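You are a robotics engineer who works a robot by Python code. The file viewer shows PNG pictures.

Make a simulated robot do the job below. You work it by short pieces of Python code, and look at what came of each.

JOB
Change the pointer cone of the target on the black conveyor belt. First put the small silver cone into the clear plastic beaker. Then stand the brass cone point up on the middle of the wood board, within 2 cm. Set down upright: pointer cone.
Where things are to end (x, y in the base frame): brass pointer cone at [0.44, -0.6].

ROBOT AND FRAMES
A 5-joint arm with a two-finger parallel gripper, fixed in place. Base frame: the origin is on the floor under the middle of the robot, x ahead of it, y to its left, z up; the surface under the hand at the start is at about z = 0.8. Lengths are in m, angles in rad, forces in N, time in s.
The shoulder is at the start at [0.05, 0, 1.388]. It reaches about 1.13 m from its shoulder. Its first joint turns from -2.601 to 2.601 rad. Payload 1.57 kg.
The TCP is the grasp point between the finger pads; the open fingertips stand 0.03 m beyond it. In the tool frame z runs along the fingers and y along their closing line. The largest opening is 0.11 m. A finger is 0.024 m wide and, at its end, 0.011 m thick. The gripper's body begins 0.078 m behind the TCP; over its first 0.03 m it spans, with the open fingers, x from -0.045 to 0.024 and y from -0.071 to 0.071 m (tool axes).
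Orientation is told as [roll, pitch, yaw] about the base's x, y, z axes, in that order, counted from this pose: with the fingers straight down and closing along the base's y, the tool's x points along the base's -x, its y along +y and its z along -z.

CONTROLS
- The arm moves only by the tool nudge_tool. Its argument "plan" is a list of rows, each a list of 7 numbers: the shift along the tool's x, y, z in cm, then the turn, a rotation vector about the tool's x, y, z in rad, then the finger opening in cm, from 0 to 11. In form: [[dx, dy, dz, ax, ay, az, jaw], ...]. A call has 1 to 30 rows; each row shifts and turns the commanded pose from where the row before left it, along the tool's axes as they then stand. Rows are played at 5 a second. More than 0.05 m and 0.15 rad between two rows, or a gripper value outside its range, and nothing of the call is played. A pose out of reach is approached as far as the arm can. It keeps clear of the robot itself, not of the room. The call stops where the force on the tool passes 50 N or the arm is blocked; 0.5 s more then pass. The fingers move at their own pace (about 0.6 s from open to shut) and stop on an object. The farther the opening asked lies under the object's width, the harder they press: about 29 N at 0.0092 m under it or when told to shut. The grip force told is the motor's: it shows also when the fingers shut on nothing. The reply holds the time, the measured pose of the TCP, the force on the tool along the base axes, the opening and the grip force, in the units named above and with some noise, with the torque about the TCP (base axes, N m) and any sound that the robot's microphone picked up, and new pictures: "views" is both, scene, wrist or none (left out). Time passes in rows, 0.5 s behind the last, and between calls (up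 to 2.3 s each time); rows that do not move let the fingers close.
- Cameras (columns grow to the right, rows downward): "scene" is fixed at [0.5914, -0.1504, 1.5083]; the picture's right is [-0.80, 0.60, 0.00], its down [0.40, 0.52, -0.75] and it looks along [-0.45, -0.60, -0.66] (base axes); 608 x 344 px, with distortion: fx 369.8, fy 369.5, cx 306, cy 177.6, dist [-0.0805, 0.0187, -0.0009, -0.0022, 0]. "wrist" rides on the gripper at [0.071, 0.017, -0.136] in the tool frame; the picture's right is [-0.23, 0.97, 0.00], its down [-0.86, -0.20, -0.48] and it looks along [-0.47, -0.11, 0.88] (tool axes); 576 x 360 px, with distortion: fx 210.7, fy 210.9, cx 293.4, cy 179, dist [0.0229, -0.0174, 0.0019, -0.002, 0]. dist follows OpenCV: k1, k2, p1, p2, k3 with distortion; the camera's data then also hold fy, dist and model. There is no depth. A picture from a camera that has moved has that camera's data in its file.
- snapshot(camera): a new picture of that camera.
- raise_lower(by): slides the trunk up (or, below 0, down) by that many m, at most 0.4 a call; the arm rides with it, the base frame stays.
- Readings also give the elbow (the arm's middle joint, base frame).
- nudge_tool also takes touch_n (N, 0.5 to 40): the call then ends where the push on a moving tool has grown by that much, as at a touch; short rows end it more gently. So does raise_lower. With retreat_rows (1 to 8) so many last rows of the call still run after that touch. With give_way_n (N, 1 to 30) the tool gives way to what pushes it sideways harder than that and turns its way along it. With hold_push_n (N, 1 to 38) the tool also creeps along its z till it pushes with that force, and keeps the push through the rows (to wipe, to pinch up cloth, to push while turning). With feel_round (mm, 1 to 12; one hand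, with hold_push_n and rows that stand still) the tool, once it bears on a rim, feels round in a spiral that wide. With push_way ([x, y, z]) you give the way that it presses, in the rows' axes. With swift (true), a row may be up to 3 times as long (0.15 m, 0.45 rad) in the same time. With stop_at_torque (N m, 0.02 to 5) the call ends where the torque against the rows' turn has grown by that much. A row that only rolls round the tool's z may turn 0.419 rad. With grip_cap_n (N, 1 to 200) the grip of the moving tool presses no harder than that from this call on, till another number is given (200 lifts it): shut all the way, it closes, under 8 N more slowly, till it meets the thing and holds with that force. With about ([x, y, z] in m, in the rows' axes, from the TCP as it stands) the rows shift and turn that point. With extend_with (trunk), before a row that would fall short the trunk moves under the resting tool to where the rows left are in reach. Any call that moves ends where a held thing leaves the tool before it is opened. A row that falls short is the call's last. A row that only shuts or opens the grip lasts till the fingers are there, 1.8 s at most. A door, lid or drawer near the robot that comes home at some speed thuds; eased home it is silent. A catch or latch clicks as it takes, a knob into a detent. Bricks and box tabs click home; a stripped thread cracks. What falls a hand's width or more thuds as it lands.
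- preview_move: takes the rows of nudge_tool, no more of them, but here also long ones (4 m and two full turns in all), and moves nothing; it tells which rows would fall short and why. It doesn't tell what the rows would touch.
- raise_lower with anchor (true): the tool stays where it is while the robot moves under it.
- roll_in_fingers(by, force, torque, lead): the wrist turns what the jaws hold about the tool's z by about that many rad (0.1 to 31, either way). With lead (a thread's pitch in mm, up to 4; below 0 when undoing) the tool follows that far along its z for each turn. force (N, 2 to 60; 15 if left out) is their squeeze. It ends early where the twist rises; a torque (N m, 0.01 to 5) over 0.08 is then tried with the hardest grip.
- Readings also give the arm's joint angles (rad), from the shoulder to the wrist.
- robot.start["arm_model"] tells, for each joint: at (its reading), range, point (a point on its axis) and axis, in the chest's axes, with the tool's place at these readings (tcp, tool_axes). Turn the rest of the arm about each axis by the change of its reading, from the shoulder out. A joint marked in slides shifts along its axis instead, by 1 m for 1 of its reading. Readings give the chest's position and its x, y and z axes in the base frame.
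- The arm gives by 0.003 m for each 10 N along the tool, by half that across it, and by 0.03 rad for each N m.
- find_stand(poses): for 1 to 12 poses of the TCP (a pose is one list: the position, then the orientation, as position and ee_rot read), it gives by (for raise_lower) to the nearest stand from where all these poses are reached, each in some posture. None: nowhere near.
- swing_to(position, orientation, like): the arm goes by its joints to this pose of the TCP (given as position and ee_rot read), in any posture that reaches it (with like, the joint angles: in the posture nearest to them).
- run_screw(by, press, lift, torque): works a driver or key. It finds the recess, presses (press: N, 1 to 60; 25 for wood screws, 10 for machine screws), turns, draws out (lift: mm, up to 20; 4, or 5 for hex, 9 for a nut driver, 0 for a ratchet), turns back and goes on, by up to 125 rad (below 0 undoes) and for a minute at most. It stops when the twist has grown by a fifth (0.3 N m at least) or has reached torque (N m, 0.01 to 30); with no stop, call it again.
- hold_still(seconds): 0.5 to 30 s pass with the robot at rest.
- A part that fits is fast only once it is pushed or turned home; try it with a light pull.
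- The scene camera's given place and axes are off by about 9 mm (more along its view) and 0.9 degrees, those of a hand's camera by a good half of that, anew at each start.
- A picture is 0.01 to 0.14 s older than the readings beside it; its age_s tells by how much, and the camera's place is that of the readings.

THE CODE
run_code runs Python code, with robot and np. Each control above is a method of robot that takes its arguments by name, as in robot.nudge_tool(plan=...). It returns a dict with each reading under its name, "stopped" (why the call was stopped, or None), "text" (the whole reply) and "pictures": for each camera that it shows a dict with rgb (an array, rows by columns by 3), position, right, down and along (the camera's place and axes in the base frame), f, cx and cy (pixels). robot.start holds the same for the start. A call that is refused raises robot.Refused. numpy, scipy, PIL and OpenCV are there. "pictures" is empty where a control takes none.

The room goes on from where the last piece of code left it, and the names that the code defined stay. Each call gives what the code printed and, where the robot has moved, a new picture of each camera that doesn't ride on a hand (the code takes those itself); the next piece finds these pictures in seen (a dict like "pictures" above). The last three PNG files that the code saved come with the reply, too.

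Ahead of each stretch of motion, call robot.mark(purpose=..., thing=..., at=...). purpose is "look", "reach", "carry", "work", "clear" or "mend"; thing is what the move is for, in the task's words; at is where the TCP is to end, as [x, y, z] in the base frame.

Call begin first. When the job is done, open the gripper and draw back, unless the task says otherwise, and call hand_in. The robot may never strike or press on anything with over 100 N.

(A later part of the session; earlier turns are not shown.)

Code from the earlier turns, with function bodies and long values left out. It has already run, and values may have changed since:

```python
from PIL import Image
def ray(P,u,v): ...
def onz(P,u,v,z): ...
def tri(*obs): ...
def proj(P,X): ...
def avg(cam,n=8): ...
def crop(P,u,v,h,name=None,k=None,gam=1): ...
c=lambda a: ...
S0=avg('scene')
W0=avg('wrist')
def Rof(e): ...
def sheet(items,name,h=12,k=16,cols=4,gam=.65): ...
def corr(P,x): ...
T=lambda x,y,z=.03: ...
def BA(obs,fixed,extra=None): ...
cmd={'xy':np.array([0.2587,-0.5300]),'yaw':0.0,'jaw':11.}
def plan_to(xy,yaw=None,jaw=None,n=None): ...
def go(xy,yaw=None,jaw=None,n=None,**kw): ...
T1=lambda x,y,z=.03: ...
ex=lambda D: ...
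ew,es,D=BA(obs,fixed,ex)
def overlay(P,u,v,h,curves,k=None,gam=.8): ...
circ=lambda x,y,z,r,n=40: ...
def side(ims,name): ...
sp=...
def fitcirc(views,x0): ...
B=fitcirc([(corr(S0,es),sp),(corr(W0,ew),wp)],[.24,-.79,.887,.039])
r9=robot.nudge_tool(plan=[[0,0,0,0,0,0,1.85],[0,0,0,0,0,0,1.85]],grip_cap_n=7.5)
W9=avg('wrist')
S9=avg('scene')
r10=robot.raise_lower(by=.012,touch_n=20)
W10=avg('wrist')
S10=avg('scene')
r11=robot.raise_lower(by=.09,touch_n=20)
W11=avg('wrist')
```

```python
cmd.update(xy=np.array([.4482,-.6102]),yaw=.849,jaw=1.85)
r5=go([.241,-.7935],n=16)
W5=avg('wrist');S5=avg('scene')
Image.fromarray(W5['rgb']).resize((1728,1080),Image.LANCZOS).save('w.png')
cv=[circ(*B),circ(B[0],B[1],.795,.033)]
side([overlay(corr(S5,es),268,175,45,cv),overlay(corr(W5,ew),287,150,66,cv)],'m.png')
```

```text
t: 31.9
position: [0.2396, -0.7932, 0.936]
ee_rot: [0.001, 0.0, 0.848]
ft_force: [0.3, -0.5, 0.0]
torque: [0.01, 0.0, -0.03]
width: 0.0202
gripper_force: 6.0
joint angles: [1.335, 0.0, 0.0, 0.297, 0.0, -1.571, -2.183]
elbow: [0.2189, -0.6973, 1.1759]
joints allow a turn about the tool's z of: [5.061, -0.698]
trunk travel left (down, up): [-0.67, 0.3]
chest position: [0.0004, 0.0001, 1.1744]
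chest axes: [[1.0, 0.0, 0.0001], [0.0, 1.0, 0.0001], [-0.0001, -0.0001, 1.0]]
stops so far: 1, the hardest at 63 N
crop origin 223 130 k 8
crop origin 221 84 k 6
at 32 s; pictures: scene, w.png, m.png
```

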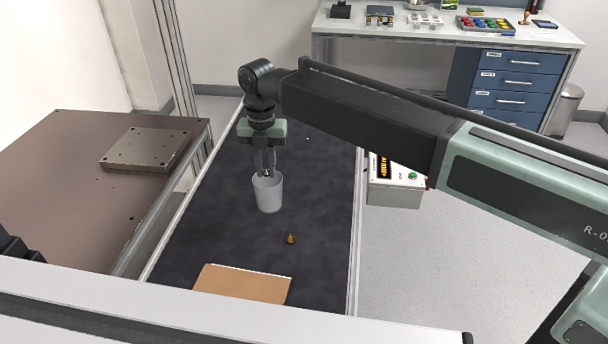

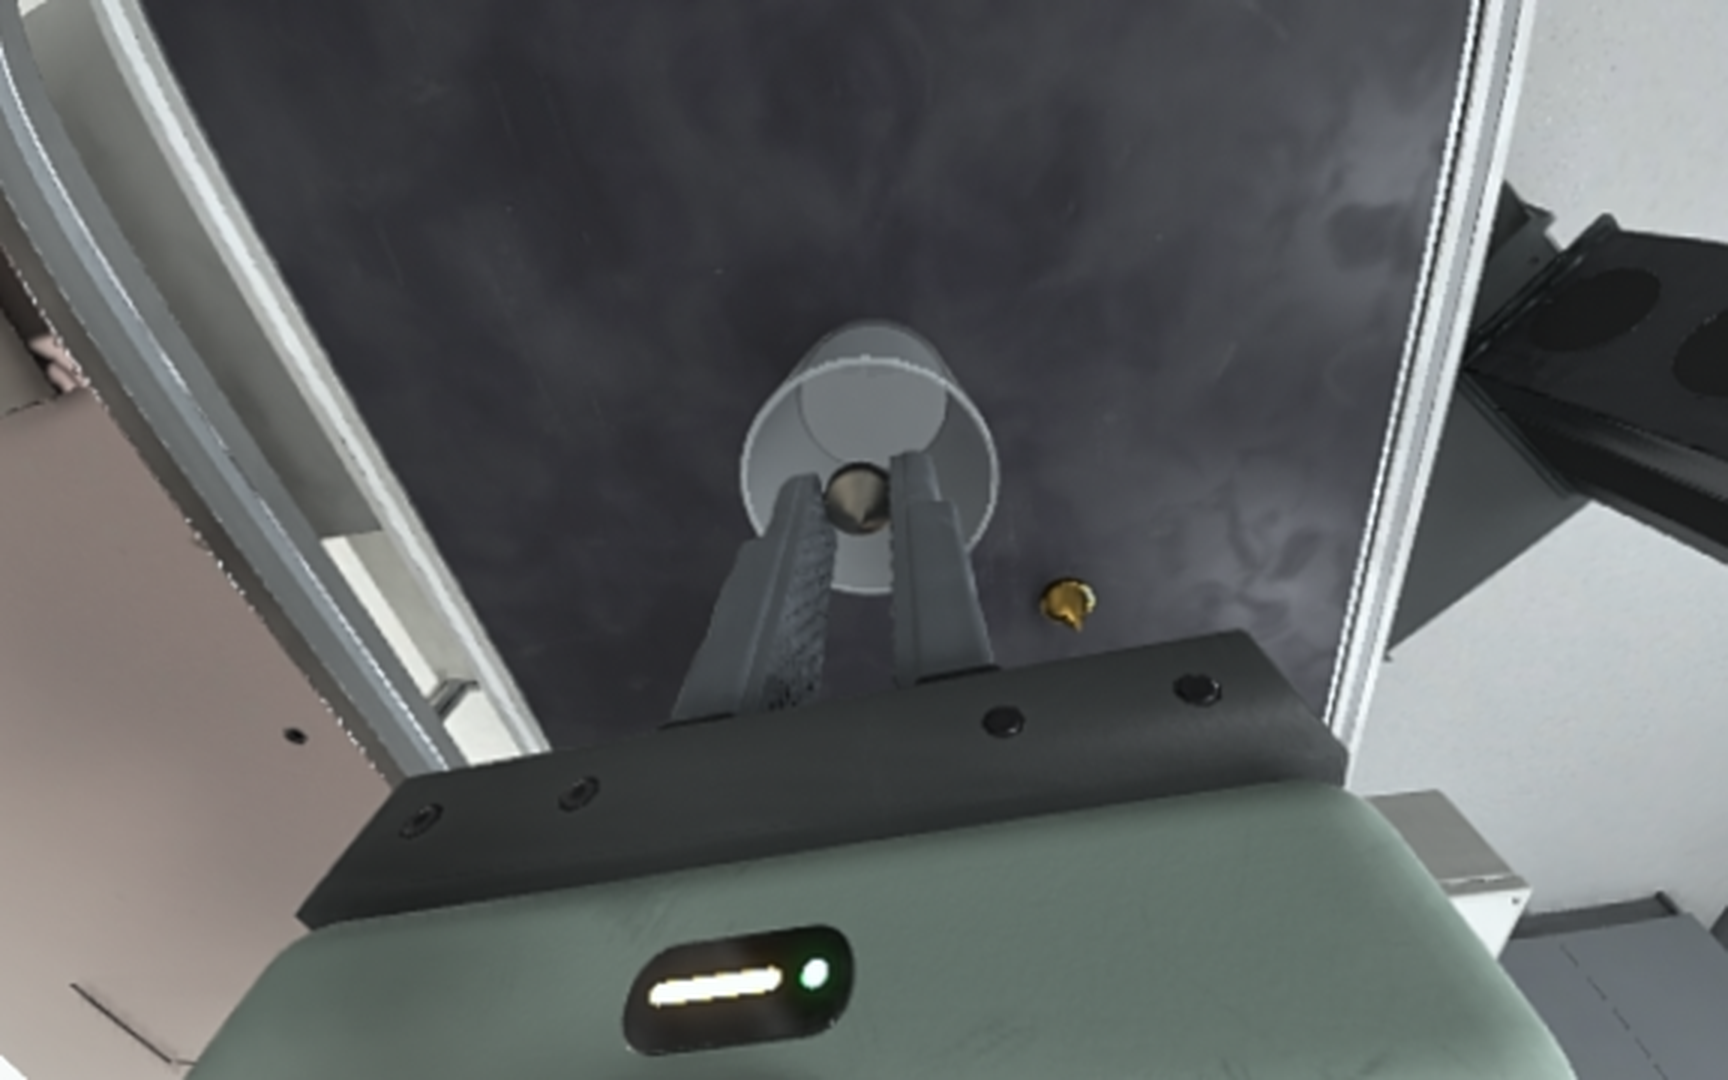

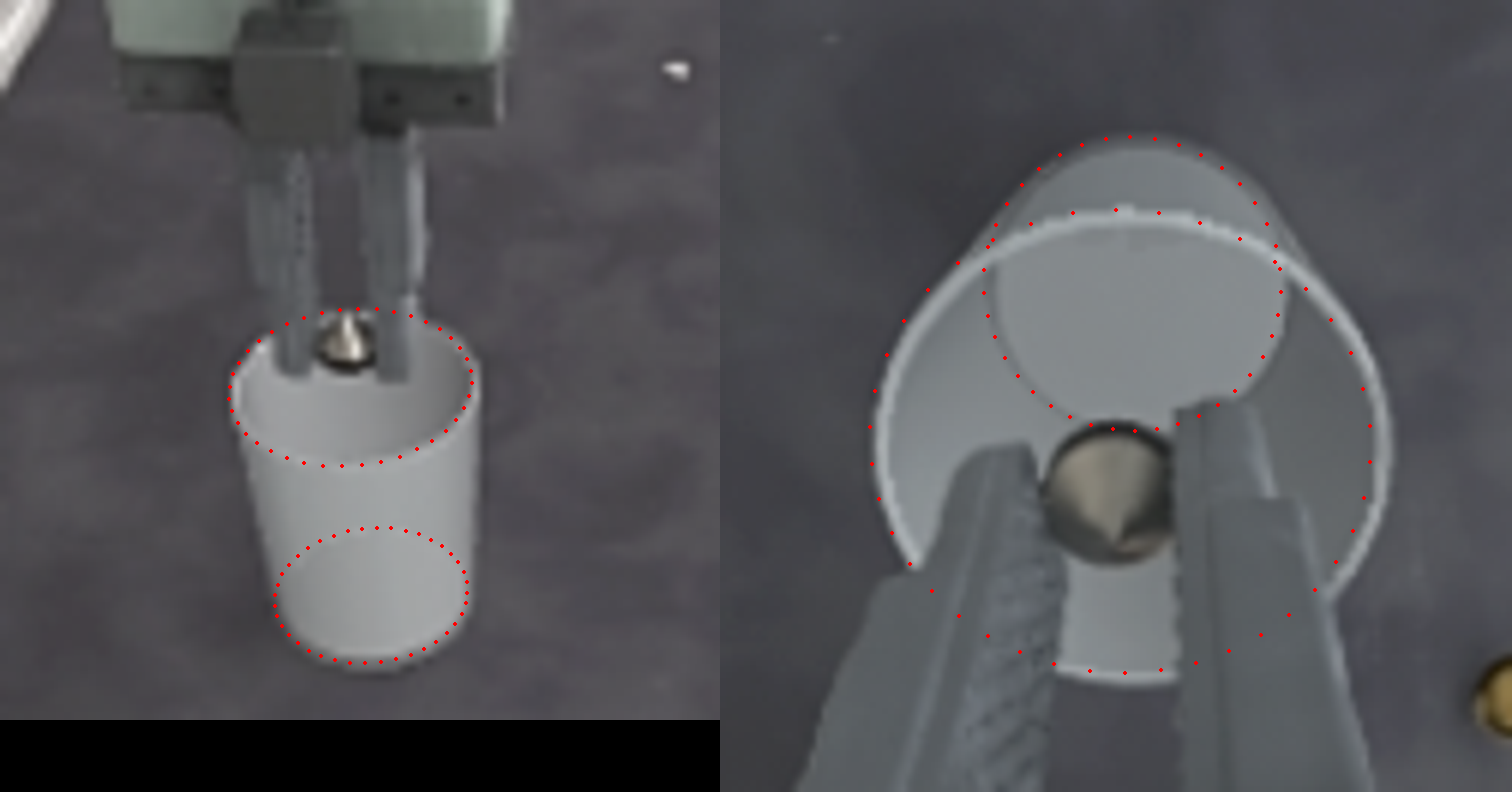

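```python
Wc5=corr(W5,ew)
rp=(np.array([(884,440),(900,350),(950,280),(1020,235),(1125,215),(1230,232),(1310,285),(1365,360),(1383,445),(1370,530),(1338,590),(1130,679),(1070,671),(912,560)])-[720,0])/6-.5+[221,84]
B=fitcirc([(corr(S0,es),sp),(Wc5,rp)],[.24,-.79,.887,.039])
it=[(W5,355.5,199.8),(W5,359.8,210.5),(S5,290.3,239.3),(S5,290.2,232.5),(W0,241,121.7),(W0,21,9),(S5,307.2,138.2)]
sheet(it,'m.png',h=14,k=14)
print(tri((Wc5,355.5,199.8),(corr(S0,es),290.3,239.3),(corr(W0,ew),241,121.7)))
print(tri((Wc5,359.8,210.5),(corr(S0,es),290.2,232.5)))
print(tri((corr(W0,ew),21,9),(corr(S0,es),307.2,138.2)))
```

```text
[ 0.241  -0.7906  0.8899  0.0389] 0.0012127944885287761
(array([ 0.2686, -0.6503,  0.8005]), [0.0016691885682298831, 0.0010111468069938885, 0.0008518123433053718])
(array([ 0.2687, -0.6494,  0.8262]), [0.0006574368999217172, 0.0006574368999218716])
(array([-0.0432, -1.0004,  0.7834]), [0.004194471465601819, 0.004194471465601893])
at 32 s; pictures: m.png
```

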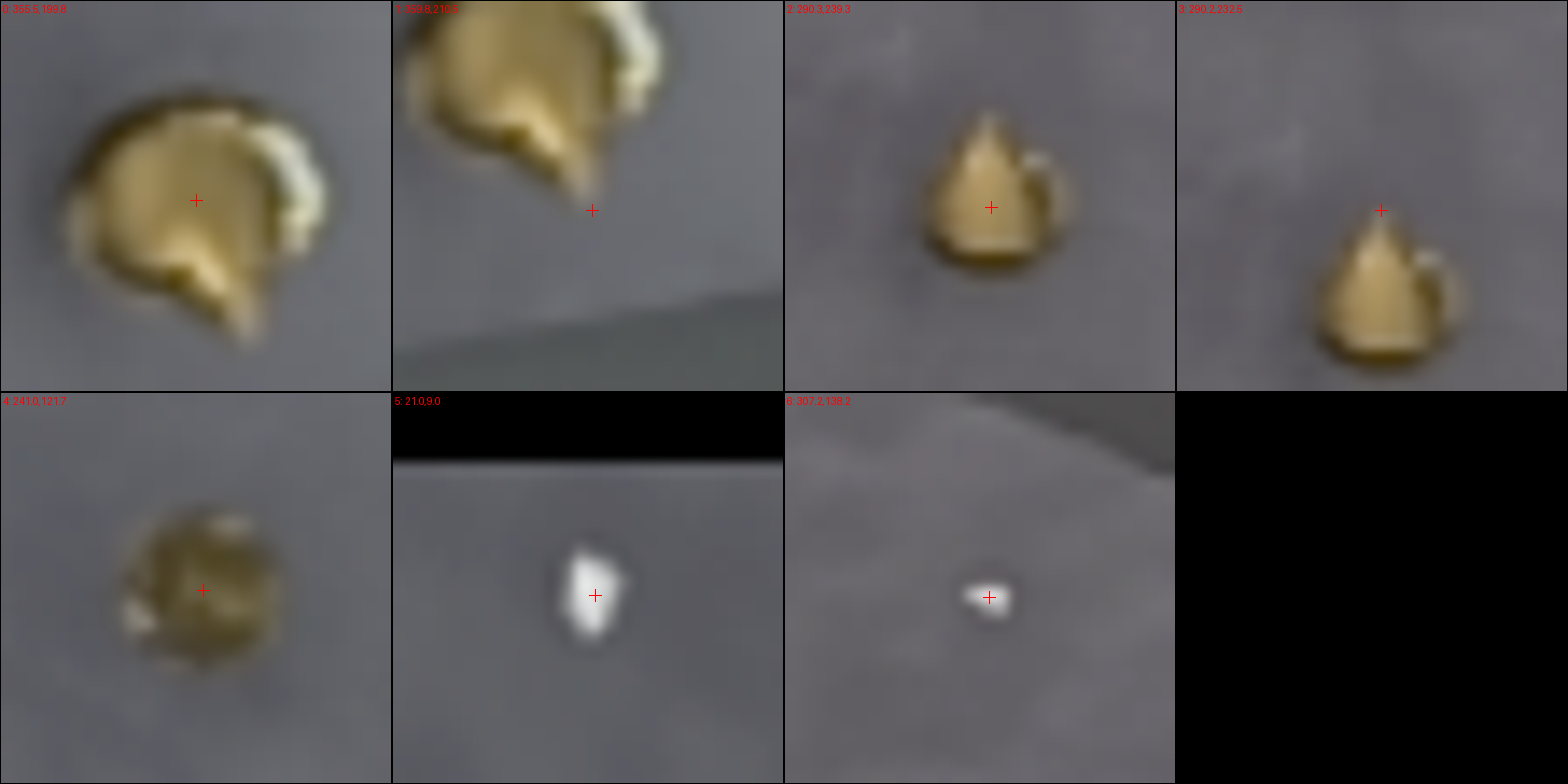

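```python
r12=robot.raise_lower(by=-.099);print(r12['text'])
W12=avg('wrist');S12=avg('scene')
cv=[circ(*B),circ(B[0],B[1],.799,.033)]
side([overlay(corr(S12,es),268,185,45,cv),overlay(corr(W12,ew),287,190,100,cv)],'m.png')
```

```text
t: 33.4
position: [0.2407, -0.7936, 0.8367]
ee_rot: [0.001, 0.0, 0.848]
ft_force: [0.1, 0.5, -0.7]
torque: [0.05, -0.02, 0.03]
width: 0.0202
gripper_force: 6.2
joint angles: [1.335, 0.0, 0.0, 0.297, 0.0, -1.571, -2.183]
elbow: [0.2187, -0.6954, 1.0756]
trunk travel left (down, up): [-0.571, 0.399]
chest position: [-0.0005, -0.0008, 1.0751]
chest axes: [[1.0, 0.0, 0.0], [0.0, 1.0, 0.0002], [0.0, -0.0002, 1.0]]
stops so far: 1, the hardest at 63 N
crop origin 223 140 k 8
crop origin 187 90 k 4
at 33 s; pictures: scene, m.png
```

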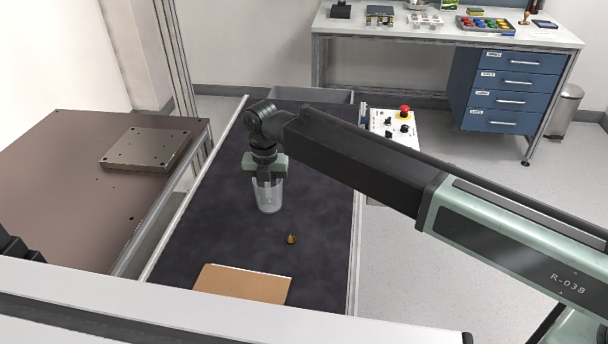

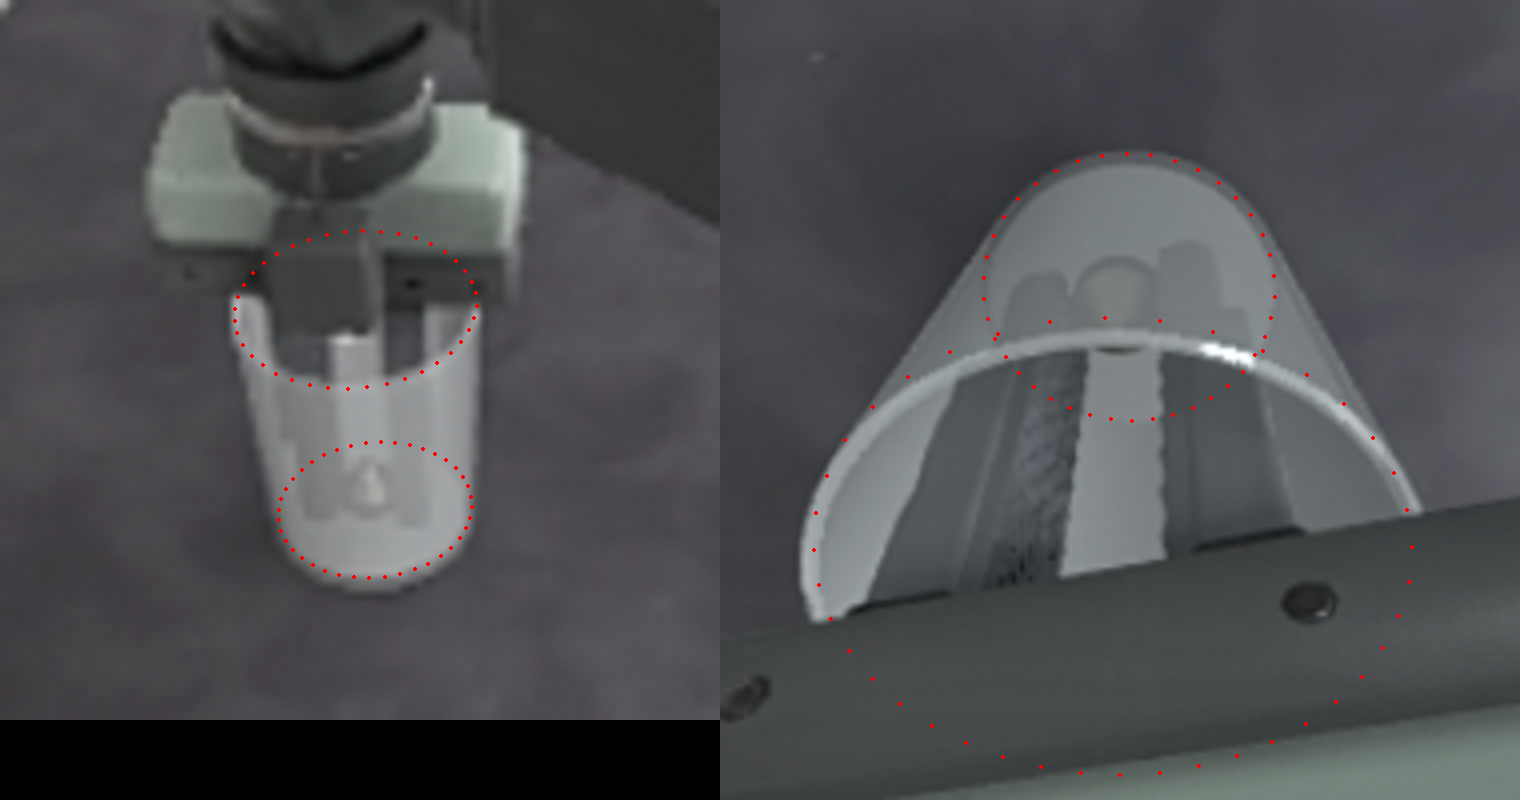

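```python
robot.mark(purpose='clear',thing='small silver cone',at=[.241,-.793,.938])
r=robot.nudge_tool(plan=[[0,0,0,0,0,0,2.5]]);print(r['text'])
assert r['stopped'] is None and r['width']>.023
r13=robot.raise_lower(by=.102);print(r13['text'])
W13=avg('wrist');S13=avg('scene')
side([overlay(corr(S13,es),268,185,45,cv),overlay(corr(W13,ew),300,160,80,cv)],'m.png')
```

```text
t: 34.7
position: [0.2404, -0.7931, 0.836]
ee_rot: [0.001, 0.0, 0.848]
ft_force: [0.1, -0.1, -0.3]
mean force: [-0.3, 0.35, -0.21]
torque: [0.0, -0.01, -0.02]
width: 0.0253
gripper_force: 0.3
joint angles: [1.335, 0.0, 0.0, 0.297, 0.0, -1.571, -2.183]
elbow: [0.2173, -0.6959, 1.0755]
joints allow a turn about the tool's z of: [5.061, -0.698]
trunk travel left (down, up): [-0.571, 0.399]
chest position: [-0.0001, -0.0003, 1.0755]
chest axes: [[1.0, 0.0, 0.0], [0.0, 1.0, 0.0001], [0.0, -0.0001, 1.0]]
stops so far: 1, the hardest at 63 N
t: 36.4
position: [0.2402, -0.7937, 0.9405]
ee_rot: [0.001, 0.0, 0.848]
ft_force: [0.3, 0.7, 0.2]
torque: [-0.01, 0.01, 0.0]
width: 0.0253
gripper_force: 0.1
joint angles: [1.335, 0.0, 0.0, 0.297, 0.0, -1.571, -2.183]
elbow: [0.2193, -0.6981, 1.1776]
trunk travel left (down, up): [-0.673, 0.297]
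chest position: [-0.0007, 0.0005, 1.1775]
chest axes: [[1.0, 0.0, 0.0], [0.0, 1.0, 0.0001], [0.0, -0.0001, 1.0]]
stops so far: 1, the hardest at 63 N
crop origin 223 140 k 8
crop origin 220 80 k 5
at 36 s; pictures: scene, m.png
```

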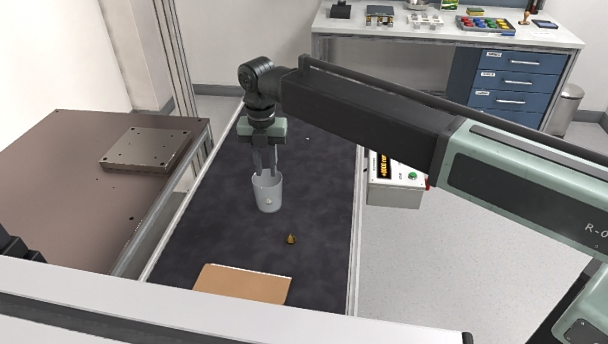

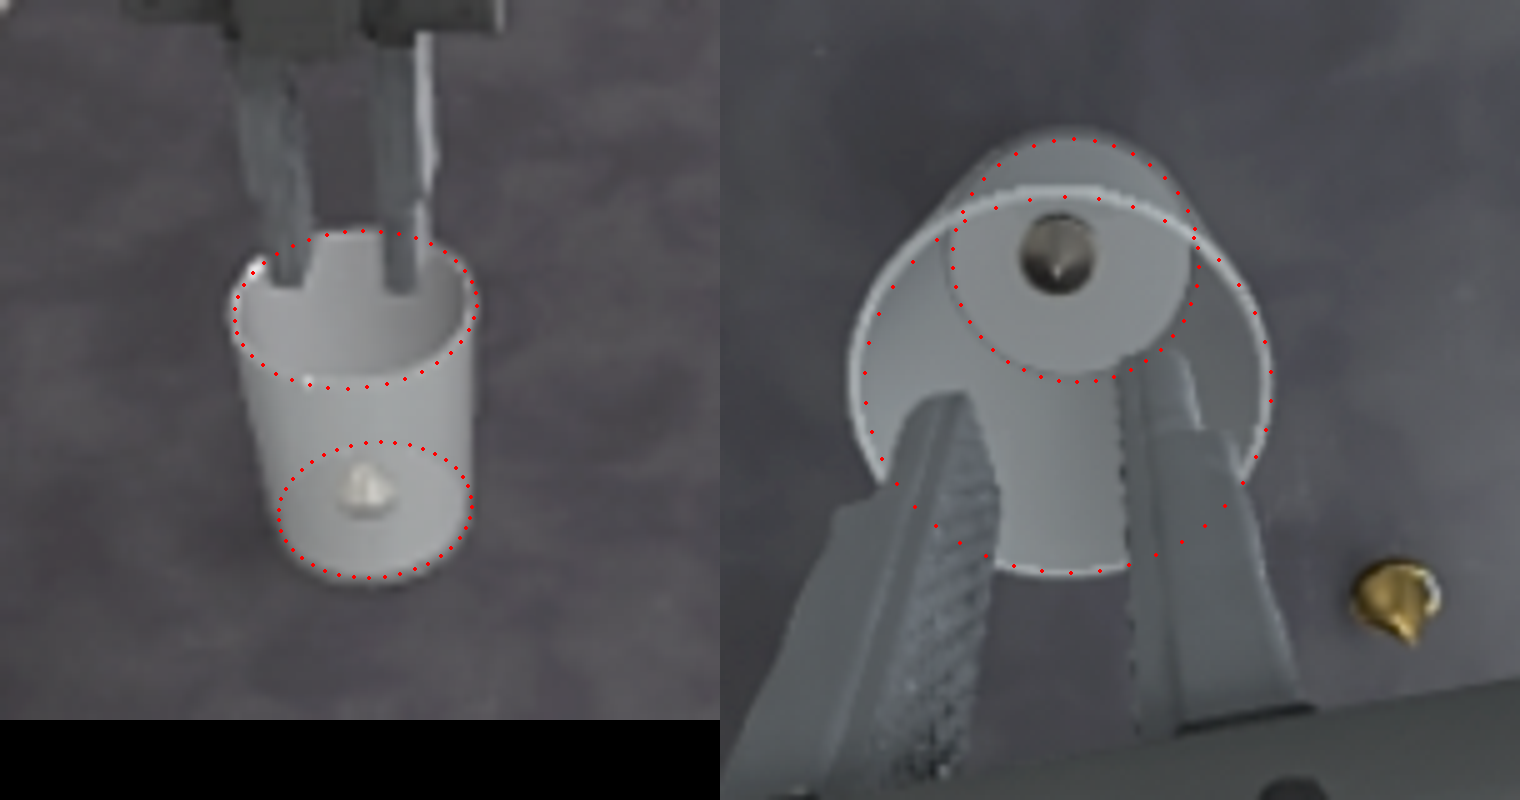

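```python
robot.mark(purpose='reach',thing='brass cone',at=[.269,-.650,.829])
cmd['jaw']=2.5
r14=go([.269,-.6502],jaw=3.5)
W14=avg('wrist');S14=avg('scene');print(W14['position'])
cb=[circ(.2687,-.650,.7985,.0125,20),circ(.2687,-.650,.8025,.0125,20),np.array([[.2687,-.650,.827]])]
side([overlay(corr(S14,es),290,237,14,cb),overlay(corr(W14,ew),289,130,20,cb)],'m.png')
```

```text
t: 38.3
position: [0.271, -0.6496, 0.9402]
ee_rot: [0.001, 0.003, 0.848]
ft_force: [0.5, -0.4, -0.3]
torque: [0.01, 0.0, -0.01]
width: 0.034
gripper_force: 0.0
joint angles: [1.243, 0.0, 0.0, 0.166, -0.002, -1.571, -2.091]
elbow: [0.2372, -0.5533, 1.1775]
joints allow a turn about the tool's z of: [5.061, -0.873]
trunk travel left (down, up): [-0.673, 0.297]
chest position: [-0.0008, 0.0005, 1.1775]
chest axes: [[1.0, 0.0, 0.0001], [0.0, 1.0, 0.0001], [-0.0001, -0.0001, 1.0]]
stops so far: 1, the hardest at 63 N
[ 0.2107 -0.6915  1.0751]
crop origin 276 223 k 28
crop origin 269 110 k 20
at 38 s; pictures: scene, m.png
```

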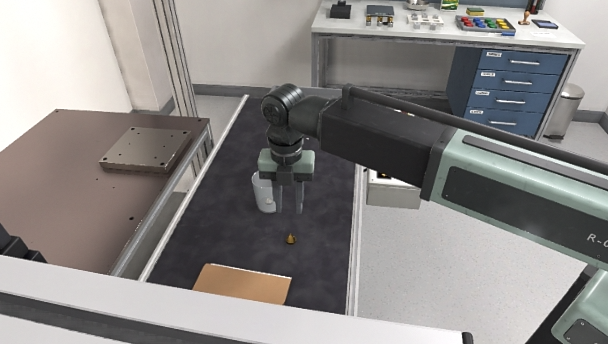

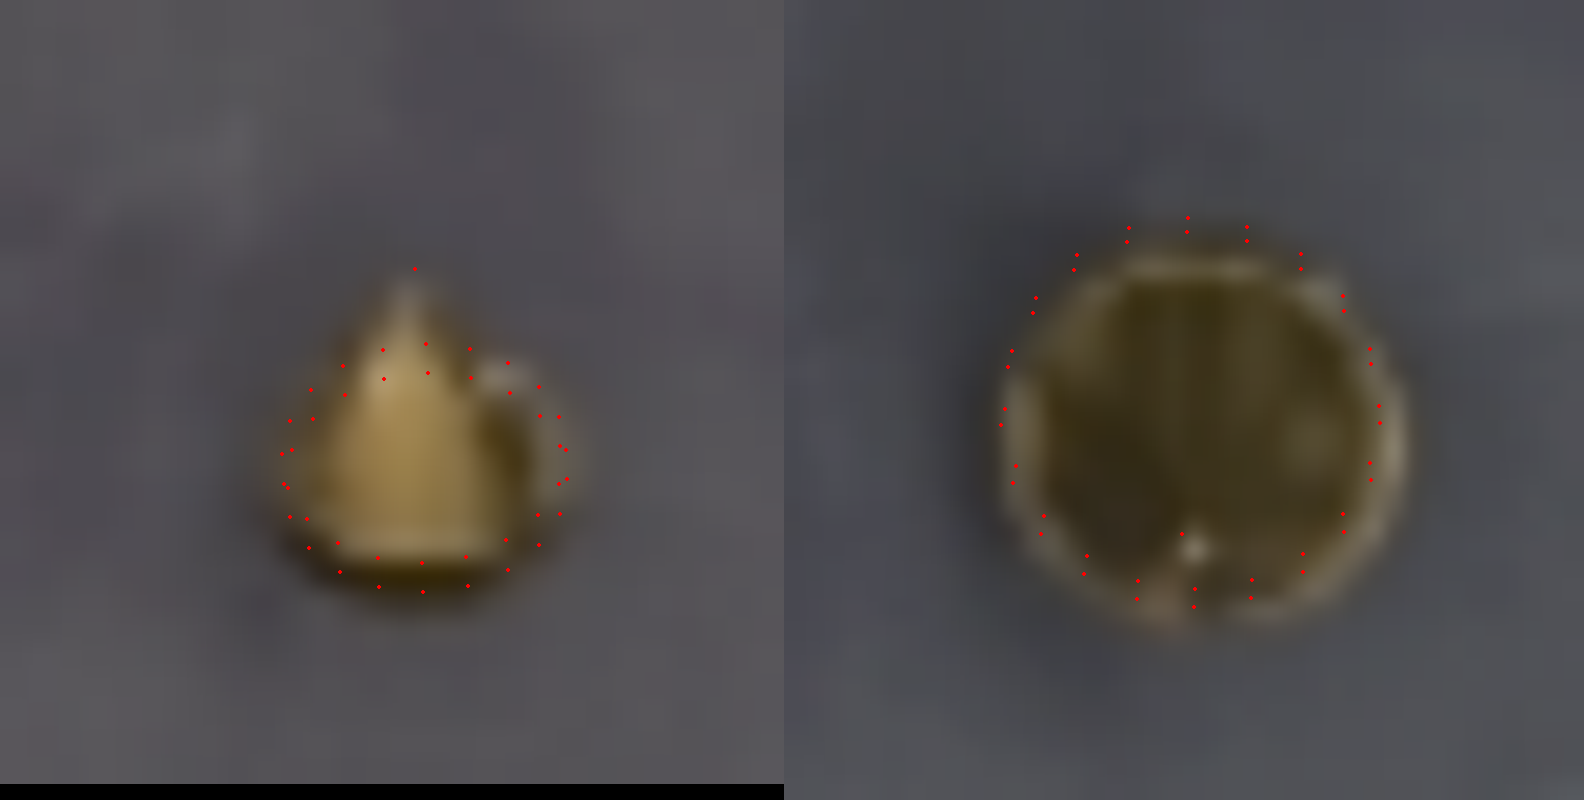

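```python
r15=robot.raise_lower(by=-.1);print(r15['text'])
W15=avg('wrist');S15=avg('scene');print(W15['position'])
side([crop(W15,287,165,40,k=10,gam=.7),crop(S15,290,236,20,k=20,gam=.7)],'a.png')
```

```text
t: 39.7
position: [0.2698, -0.6502, 0.8394]
ee_rot: [0.001, 0.003, 0.848]
ft_force: [-0.7, -0.6, 0.0]
torque: [0.0, 0.03, 0.0]
width: 0.034
gripper_force: 0.0
joint angles: [1.244, 0.0, 0.0, 0.166, -0.002, -1.573, -2.091]
elbow: [0.2387, -0.554, 1.078]
trunk travel left (down, up): [-0.573, 0.397]
chest position: [0.0002, -0.0006, 1.0761]
chest axes: [[1.0, 0.0, 0.0], [0.0, 1.0, 0.0001], [0.0, -0.0001, 1.0]]
stops so far: 1, the hardest at 63 N
[ 0.2099 -0.6925  0.9732]
crop origin 247 125 k 10
crop origin 270 216 k 20
at 40 s; pictures: scene, a.png
```

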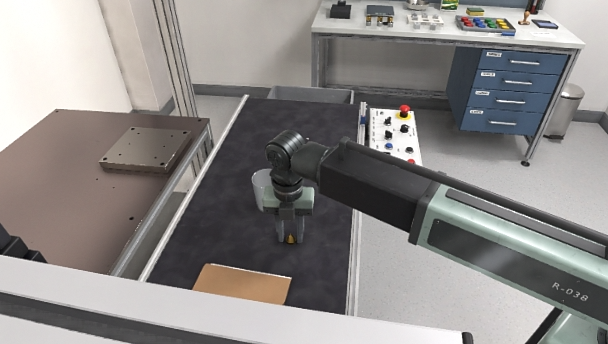

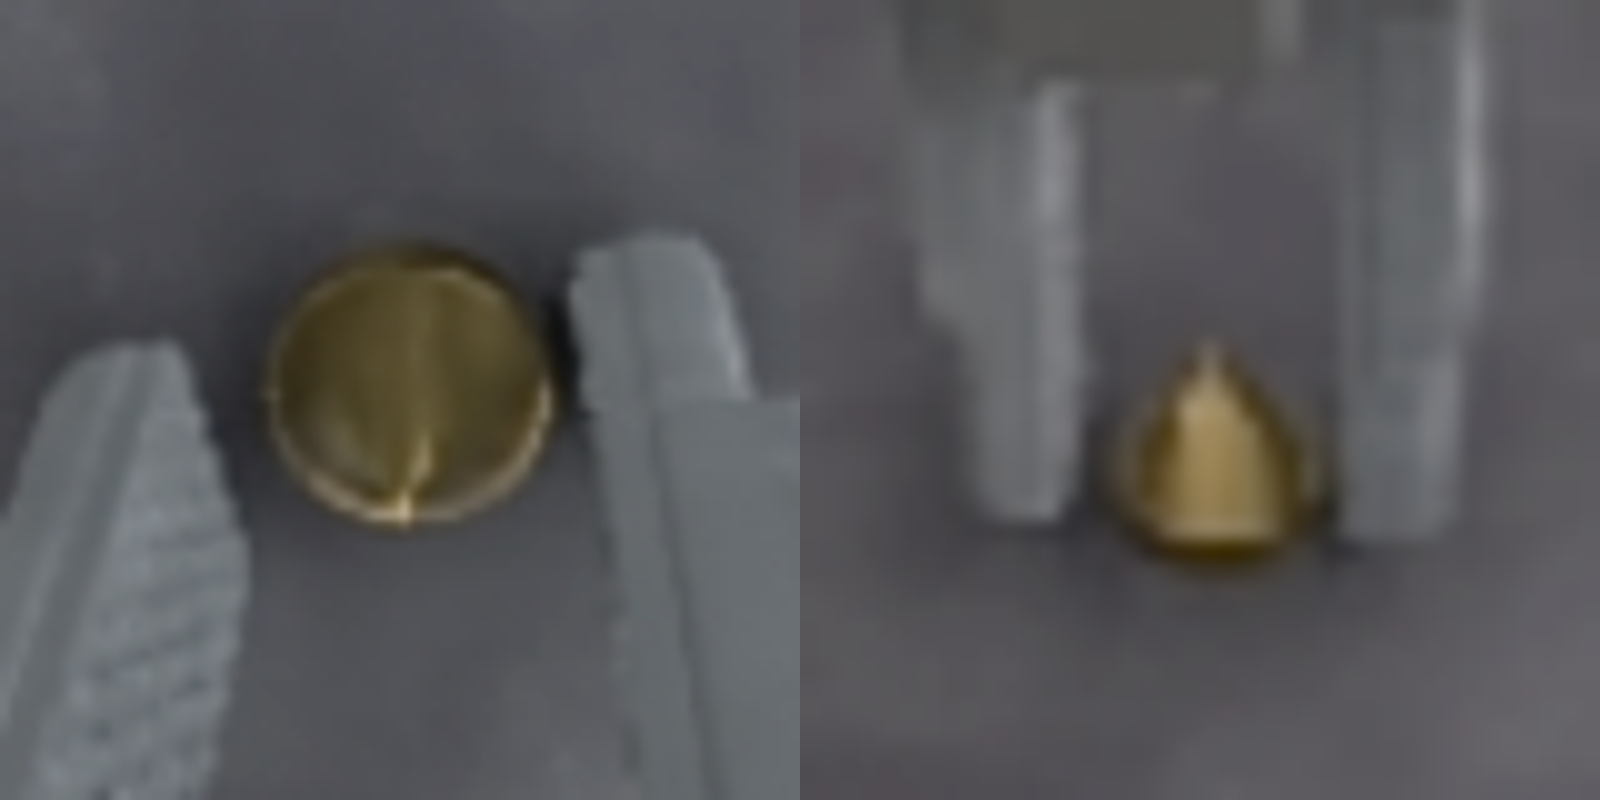

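```python
r=robot.nudge_tool(plan=[[0,.07,0,0,0,0,3.0]]);print(r['position'],r['width'])
r16=robot.raise_lower(by=-.015,touch_n=2.5);print(r16['text'])
W16=avg('wrist');S16=avg('scene');print(W16['position'])
side([crop(W16,287,165,40,k=10,gam=.7),crop(S16,290,236,20,k=20,gam=.7)],'a.png')
```

```text
[0.2686, -0.6493, 0.8392] 0.031
t: 42.0
position: [0.2683, -0.6481, 0.831]
ee_rot: [0.001, 0.001, 0.848]
ft_force: [-2.1, 0.6, 6.3]
torque: [-0.01, -0.08, -0.01]
width: 0.0308
gripper_force: 0.0
joint angles: [1.244, 0.0, 0.0, 0.166, -0.002, -1.573, -2.093]
elbow: [0.2373, -0.5545, 1.0687]
trunk travel left (down, up): [-0.563, 0.407]
chest position: [-0.0008, 0.001, 1.0673]
chest axes: [[1.0, 0.0, 0.0003], [0.0, 1.0, -0.0004], [-0.0003, 0.0004, 1.0]]
stops so far: 1, the hardest at 63 N
stopped: the force on the tool changed by as much as was asked; the commanded pose is now the measured one
[ 0.2091 -0.6919  0.9662]
crop origin 247 125 k 10
crop origin 270 216 k 20
at 42 s; pictures: scene, a.png
```

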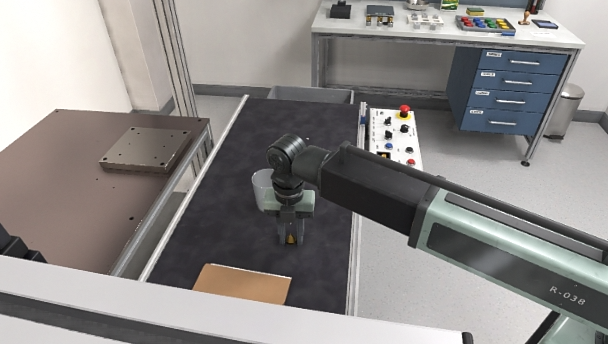

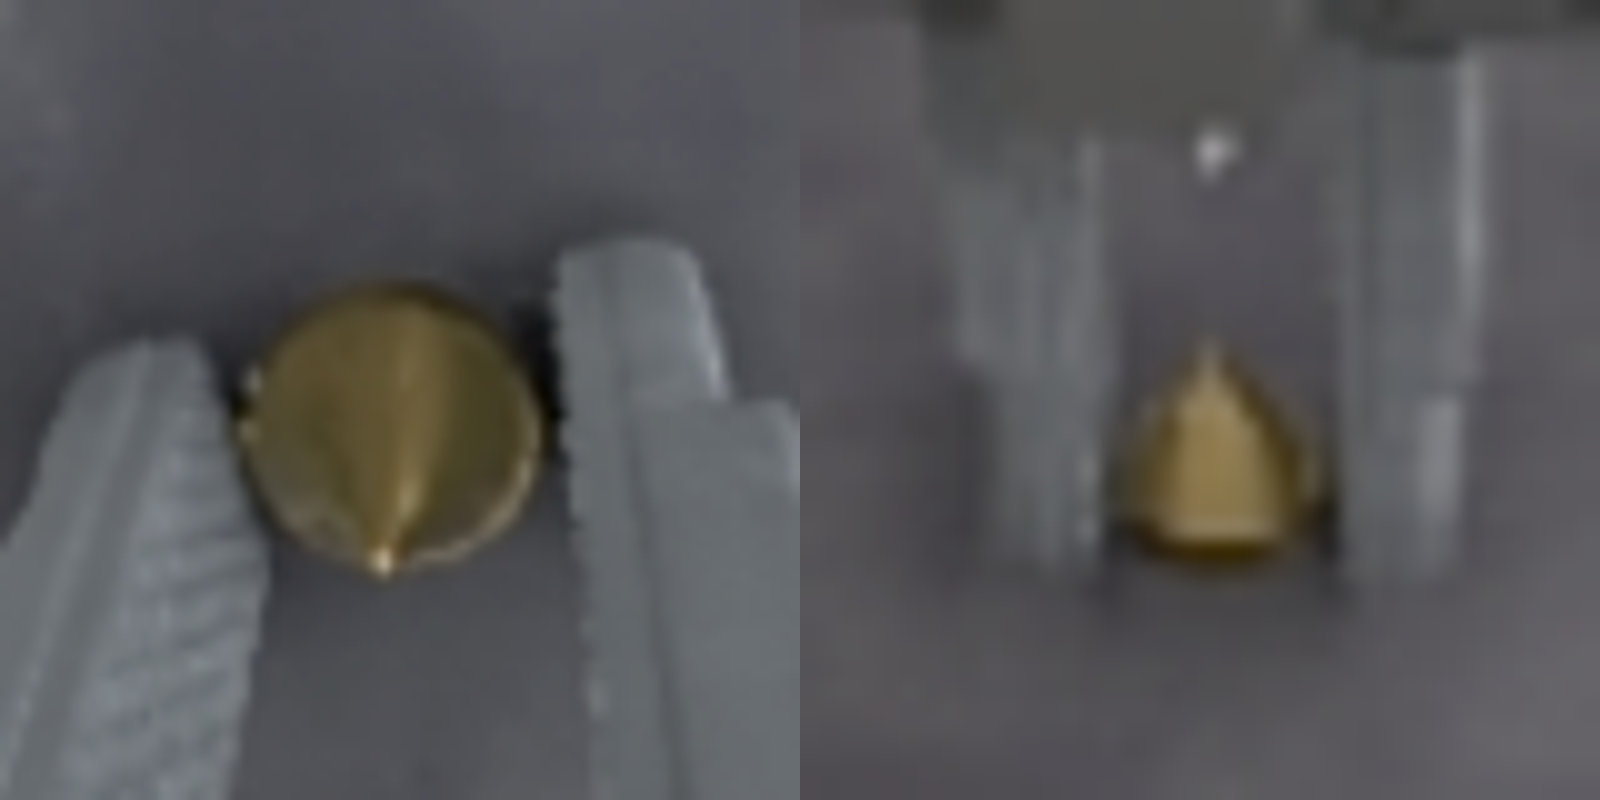

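```python
r17=robot.nudge_tool(plan=[[0,0,0,0,0,0,2.65],[0,0,0,0,0,0,2.25]],grip_cap_n=7.5);print(r17['text'])
W17=avg('wrist');S17=avg('scene')
side([crop(W17,287,165,40,k=10,gam=.7),crop(S17,290,236,20,k=20,gam=.7)],'a.png')
```

```text
t: 43.1
position: [0.2696, -0.6499, 0.8294]
ee_rot: [0.0, 0.001, 0.848]
ft_force: [0.0, -0.8, 3.3]
mean force: [-1.05, 0.82, 3.52]
torque: [0.03, -0.03, 0.0]
width: 0.0245
gripper_force: 7.3
joint angles: [1.244, 0.0, 0.0, 0.166, 0.0, -1.571, -2.093]
elbow: [0.237, -0.5521, 1.0678]
joints allow a turn about the tool's z of: [5.061, -0.873]
trunk travel left (down, up): [-0.563, 0.407]
chest position: [-0.0006, 0.0008, 1.0675]
chest axes: [[1.0, 0.0, 0.0001], [0.0, 1.0, -0.0002], [-0.0001, 0.0002, 1.0]]
stops so far: 1, the hardest at 63 N
crop origin 247 125 k 10
crop origin 270 216 k 20
at 43 s; pictures: scene, a.png
```

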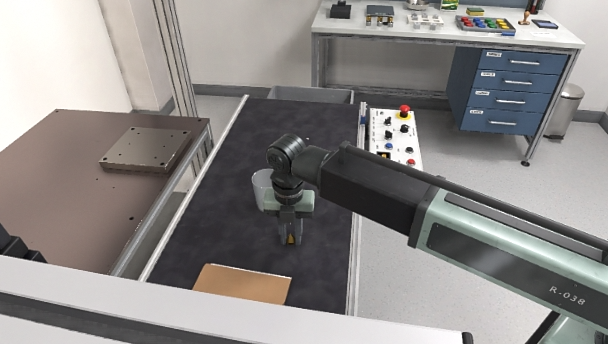

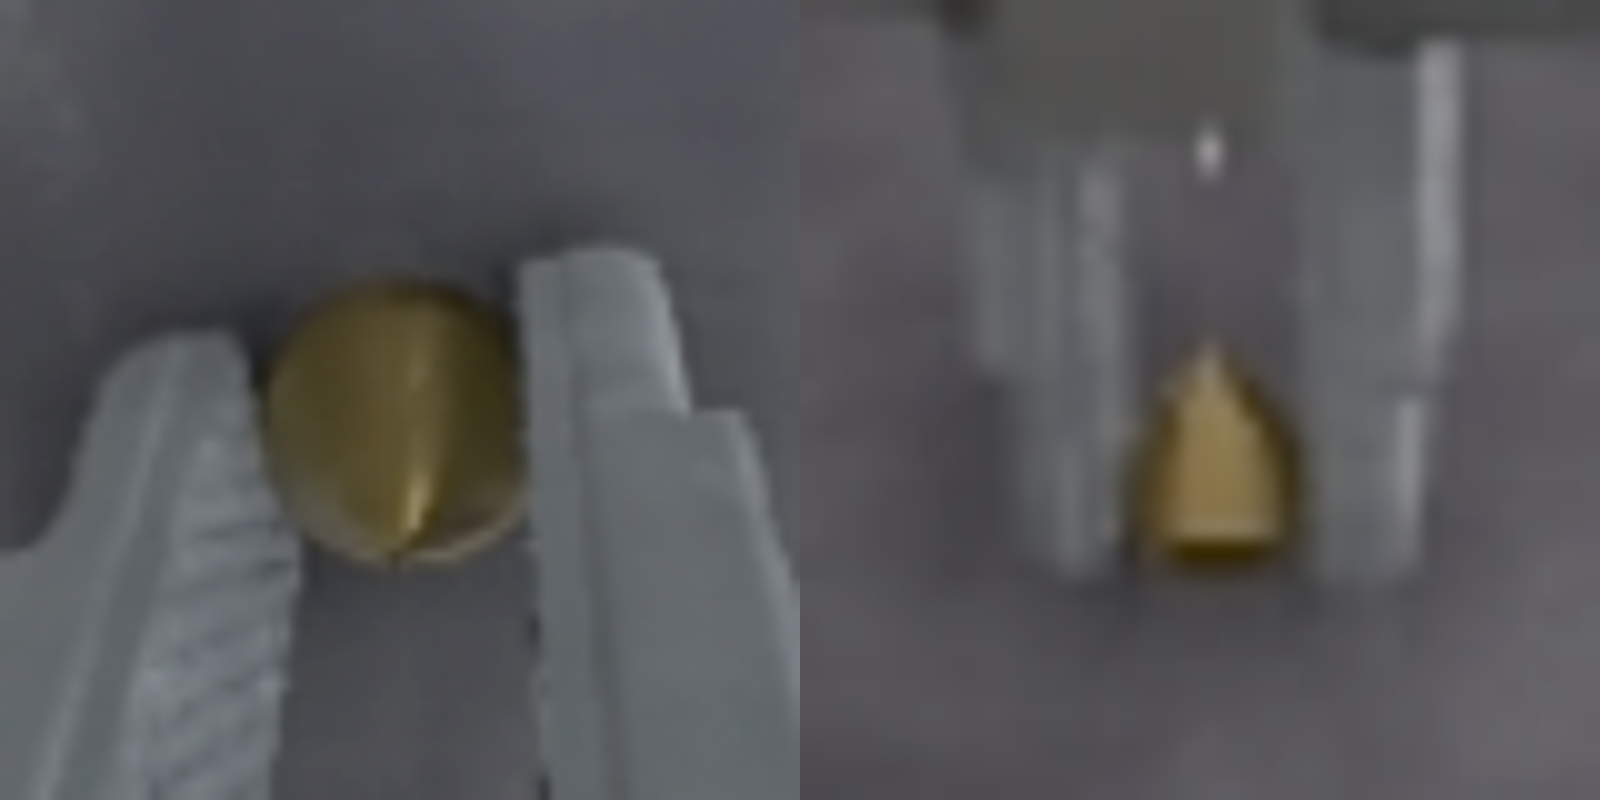

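```python
robot.mark(purpose='carry',thing='brass cone',at=[.44,-.6,.835])
r18=robot.raise_lower(by=.03,touch_n=20);print(r18['text'])
W18=avg('wrist')
assert r18['stopped'] is None and r18['width']>.0235 and r18['gripper_force']>4
cmd.update(xy=np.array([.2689,-.6496]),yaw=.848,jaw=2.25)
r19=go([.4397,-.600],n=11)
W19=avg('wrist');S19=avg('scene')
side([crop(W18,287,165,33,k=8,gam=.7),crop(W19,287,165,33,k=8,gam=.7),crop(S19,238,278,22,k=12,gam=.7)],'a.png')
Image.fromarray(W19['rgb']).resize((1728,1080),Image.LANCZOS).save('w.png')
```

```text
t: 45.5
position: [0.2698, -0.6507, 0.8612]
ee_rot: [0.001, 0.001, 0.849]
ft_force: [0.1, -0.3, -0.8]
torque: [-0.01, -0.03, 0.01]
width: 0.0244
gripper_force: 6.9
joint angles: [1.244, 0.0, 0.0, 0.166, 0.0, -1.571, -2.093]
elbow: [0.238, -0.5547, 1.099]
trunk travel left (down, up): [-0.593, 0.377]
chest position: [0.0003, 0.0005, 1.0979]
chest axes: [[1.0, 0.0, 0.0], [0.0, 1.0, 0.0], [0.0, 0.0, 1.0]]
stops so far: 1, the hardest at 63 N
t: 48.2
position: [0.4402, -0.6003, 0.8603]
ee_rot: [0.001, 0.001, 0.849]
ft_force: [-0.2, 0.2, -0.5]
torque: [0.03, -0.01, -0.03]
width: 0.0244
gripper_force: 6.9
joint angles: [0.993, 0.0, 0.0, 0.195, 0.0, -1.571, -1.841]
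elbow: [0.3859, -0.5153, 1.0975]
joints allow a turn about the tool's z of: [4.712, -1.047]
trunk travel left (down, up): [-0.593, 0.377]
chest position: [0.0003, 0.0004, 1.0977]
chest axes: [[1.0, 0.0, 0.0], [0.0, 1.0, 0.0001], [0.0, -0.0001, 1.0]]
stops so far: 1, the hardest at 63 N
crop origin 254 132 k 8
crop origin 254 132 k 8
crop origin 216 256 k 12
at 48 s; pictures: scene, a.png, w.png
```

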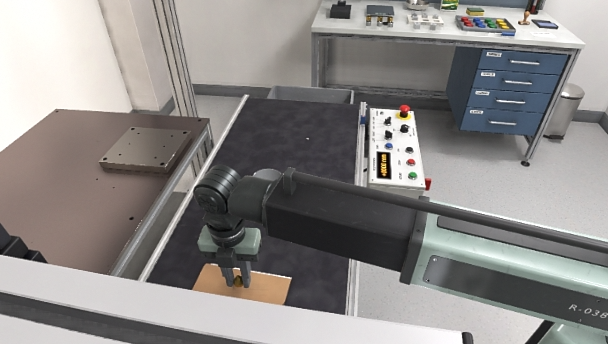

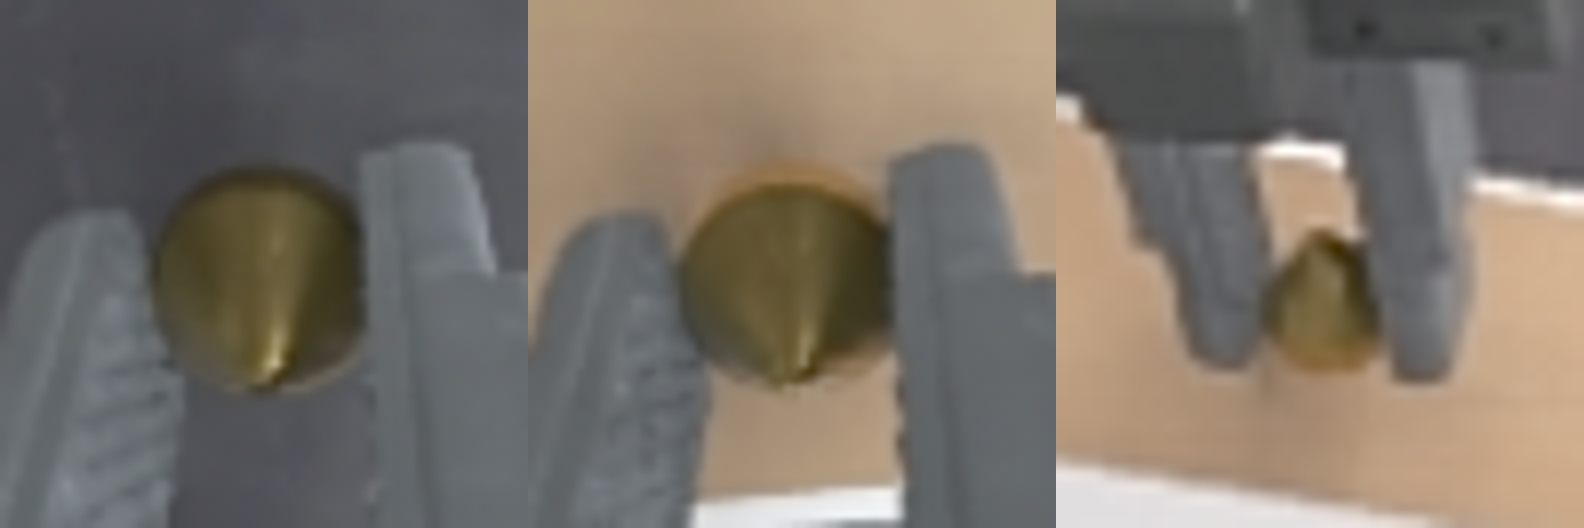

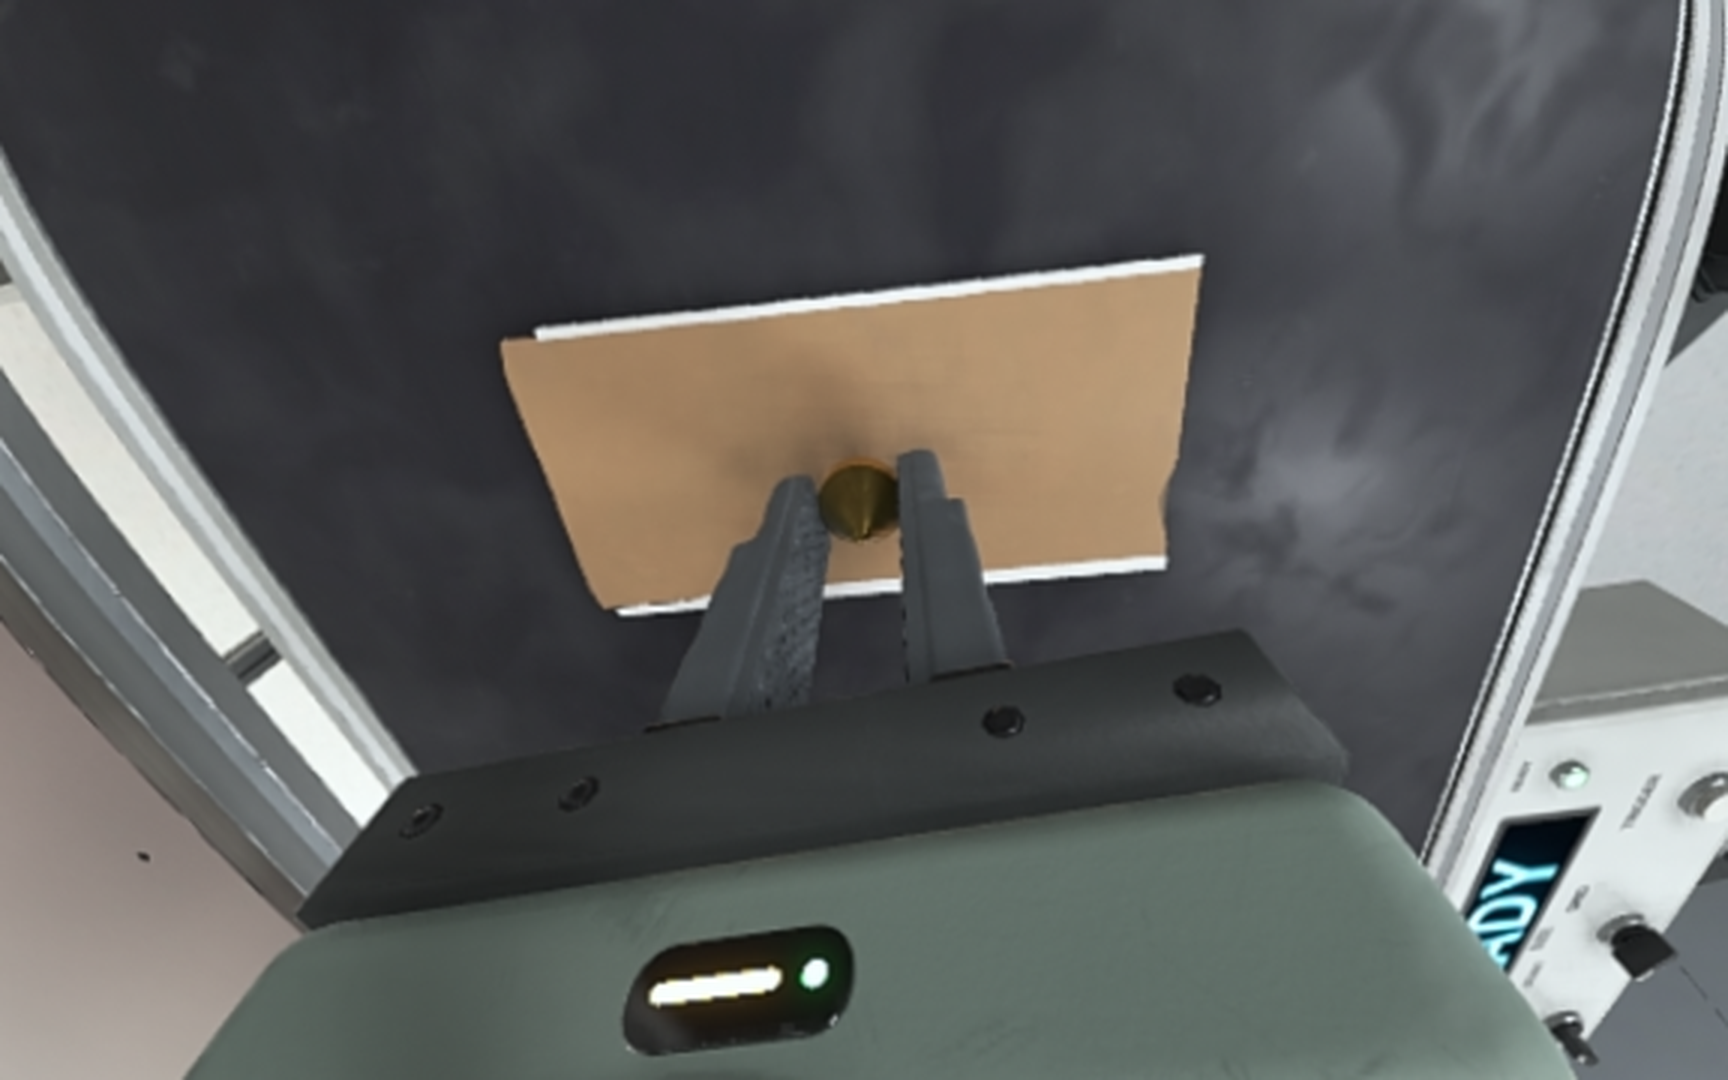

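```python
r20=robot.raise_lower(by=-.0245,touch_n=2.5);print(r20['text'])
W20=avg('wrist');S20=avg('scene');print(W20['position'])
side([crop(W20,287,165,40,k=10,gam=.7),crop(S20,239,283,20,k=20,gam=.7)],'a.png')
```

```text
t: 50.3
position: [0.4401, -0.5999, 0.8351]
ee_rot: [0.0, -0.002, 0.846]
ft_force: [0.3, 0.6, -1.0]
torque: [0.05, -0.02, -0.01]
width: 0.0244
gripper_force: 7.1
joint angles: [0.993, 0.0, 0.0, 0.195, 0.0, -1.571, -1.841]
elbow: [0.3837, -0.5117, 1.0739]
trunk travel left (down, up): [-0.568, 0.402]
chest position: [0.001, -0.0005, 1.0731]
chest axes: [[1.0, 0.0, -0.0001], [0.0, 1.0, 0.0001], [0.0001, -0.0001, 1.0]]
stops so far: 1, the hardest at 63 N
[ 0.3803 -0.6412  0.97  ]
crop origin 247 125 k 10
crop origin 219 263 k 20
at 50 s; pictures: scene, a.png
```

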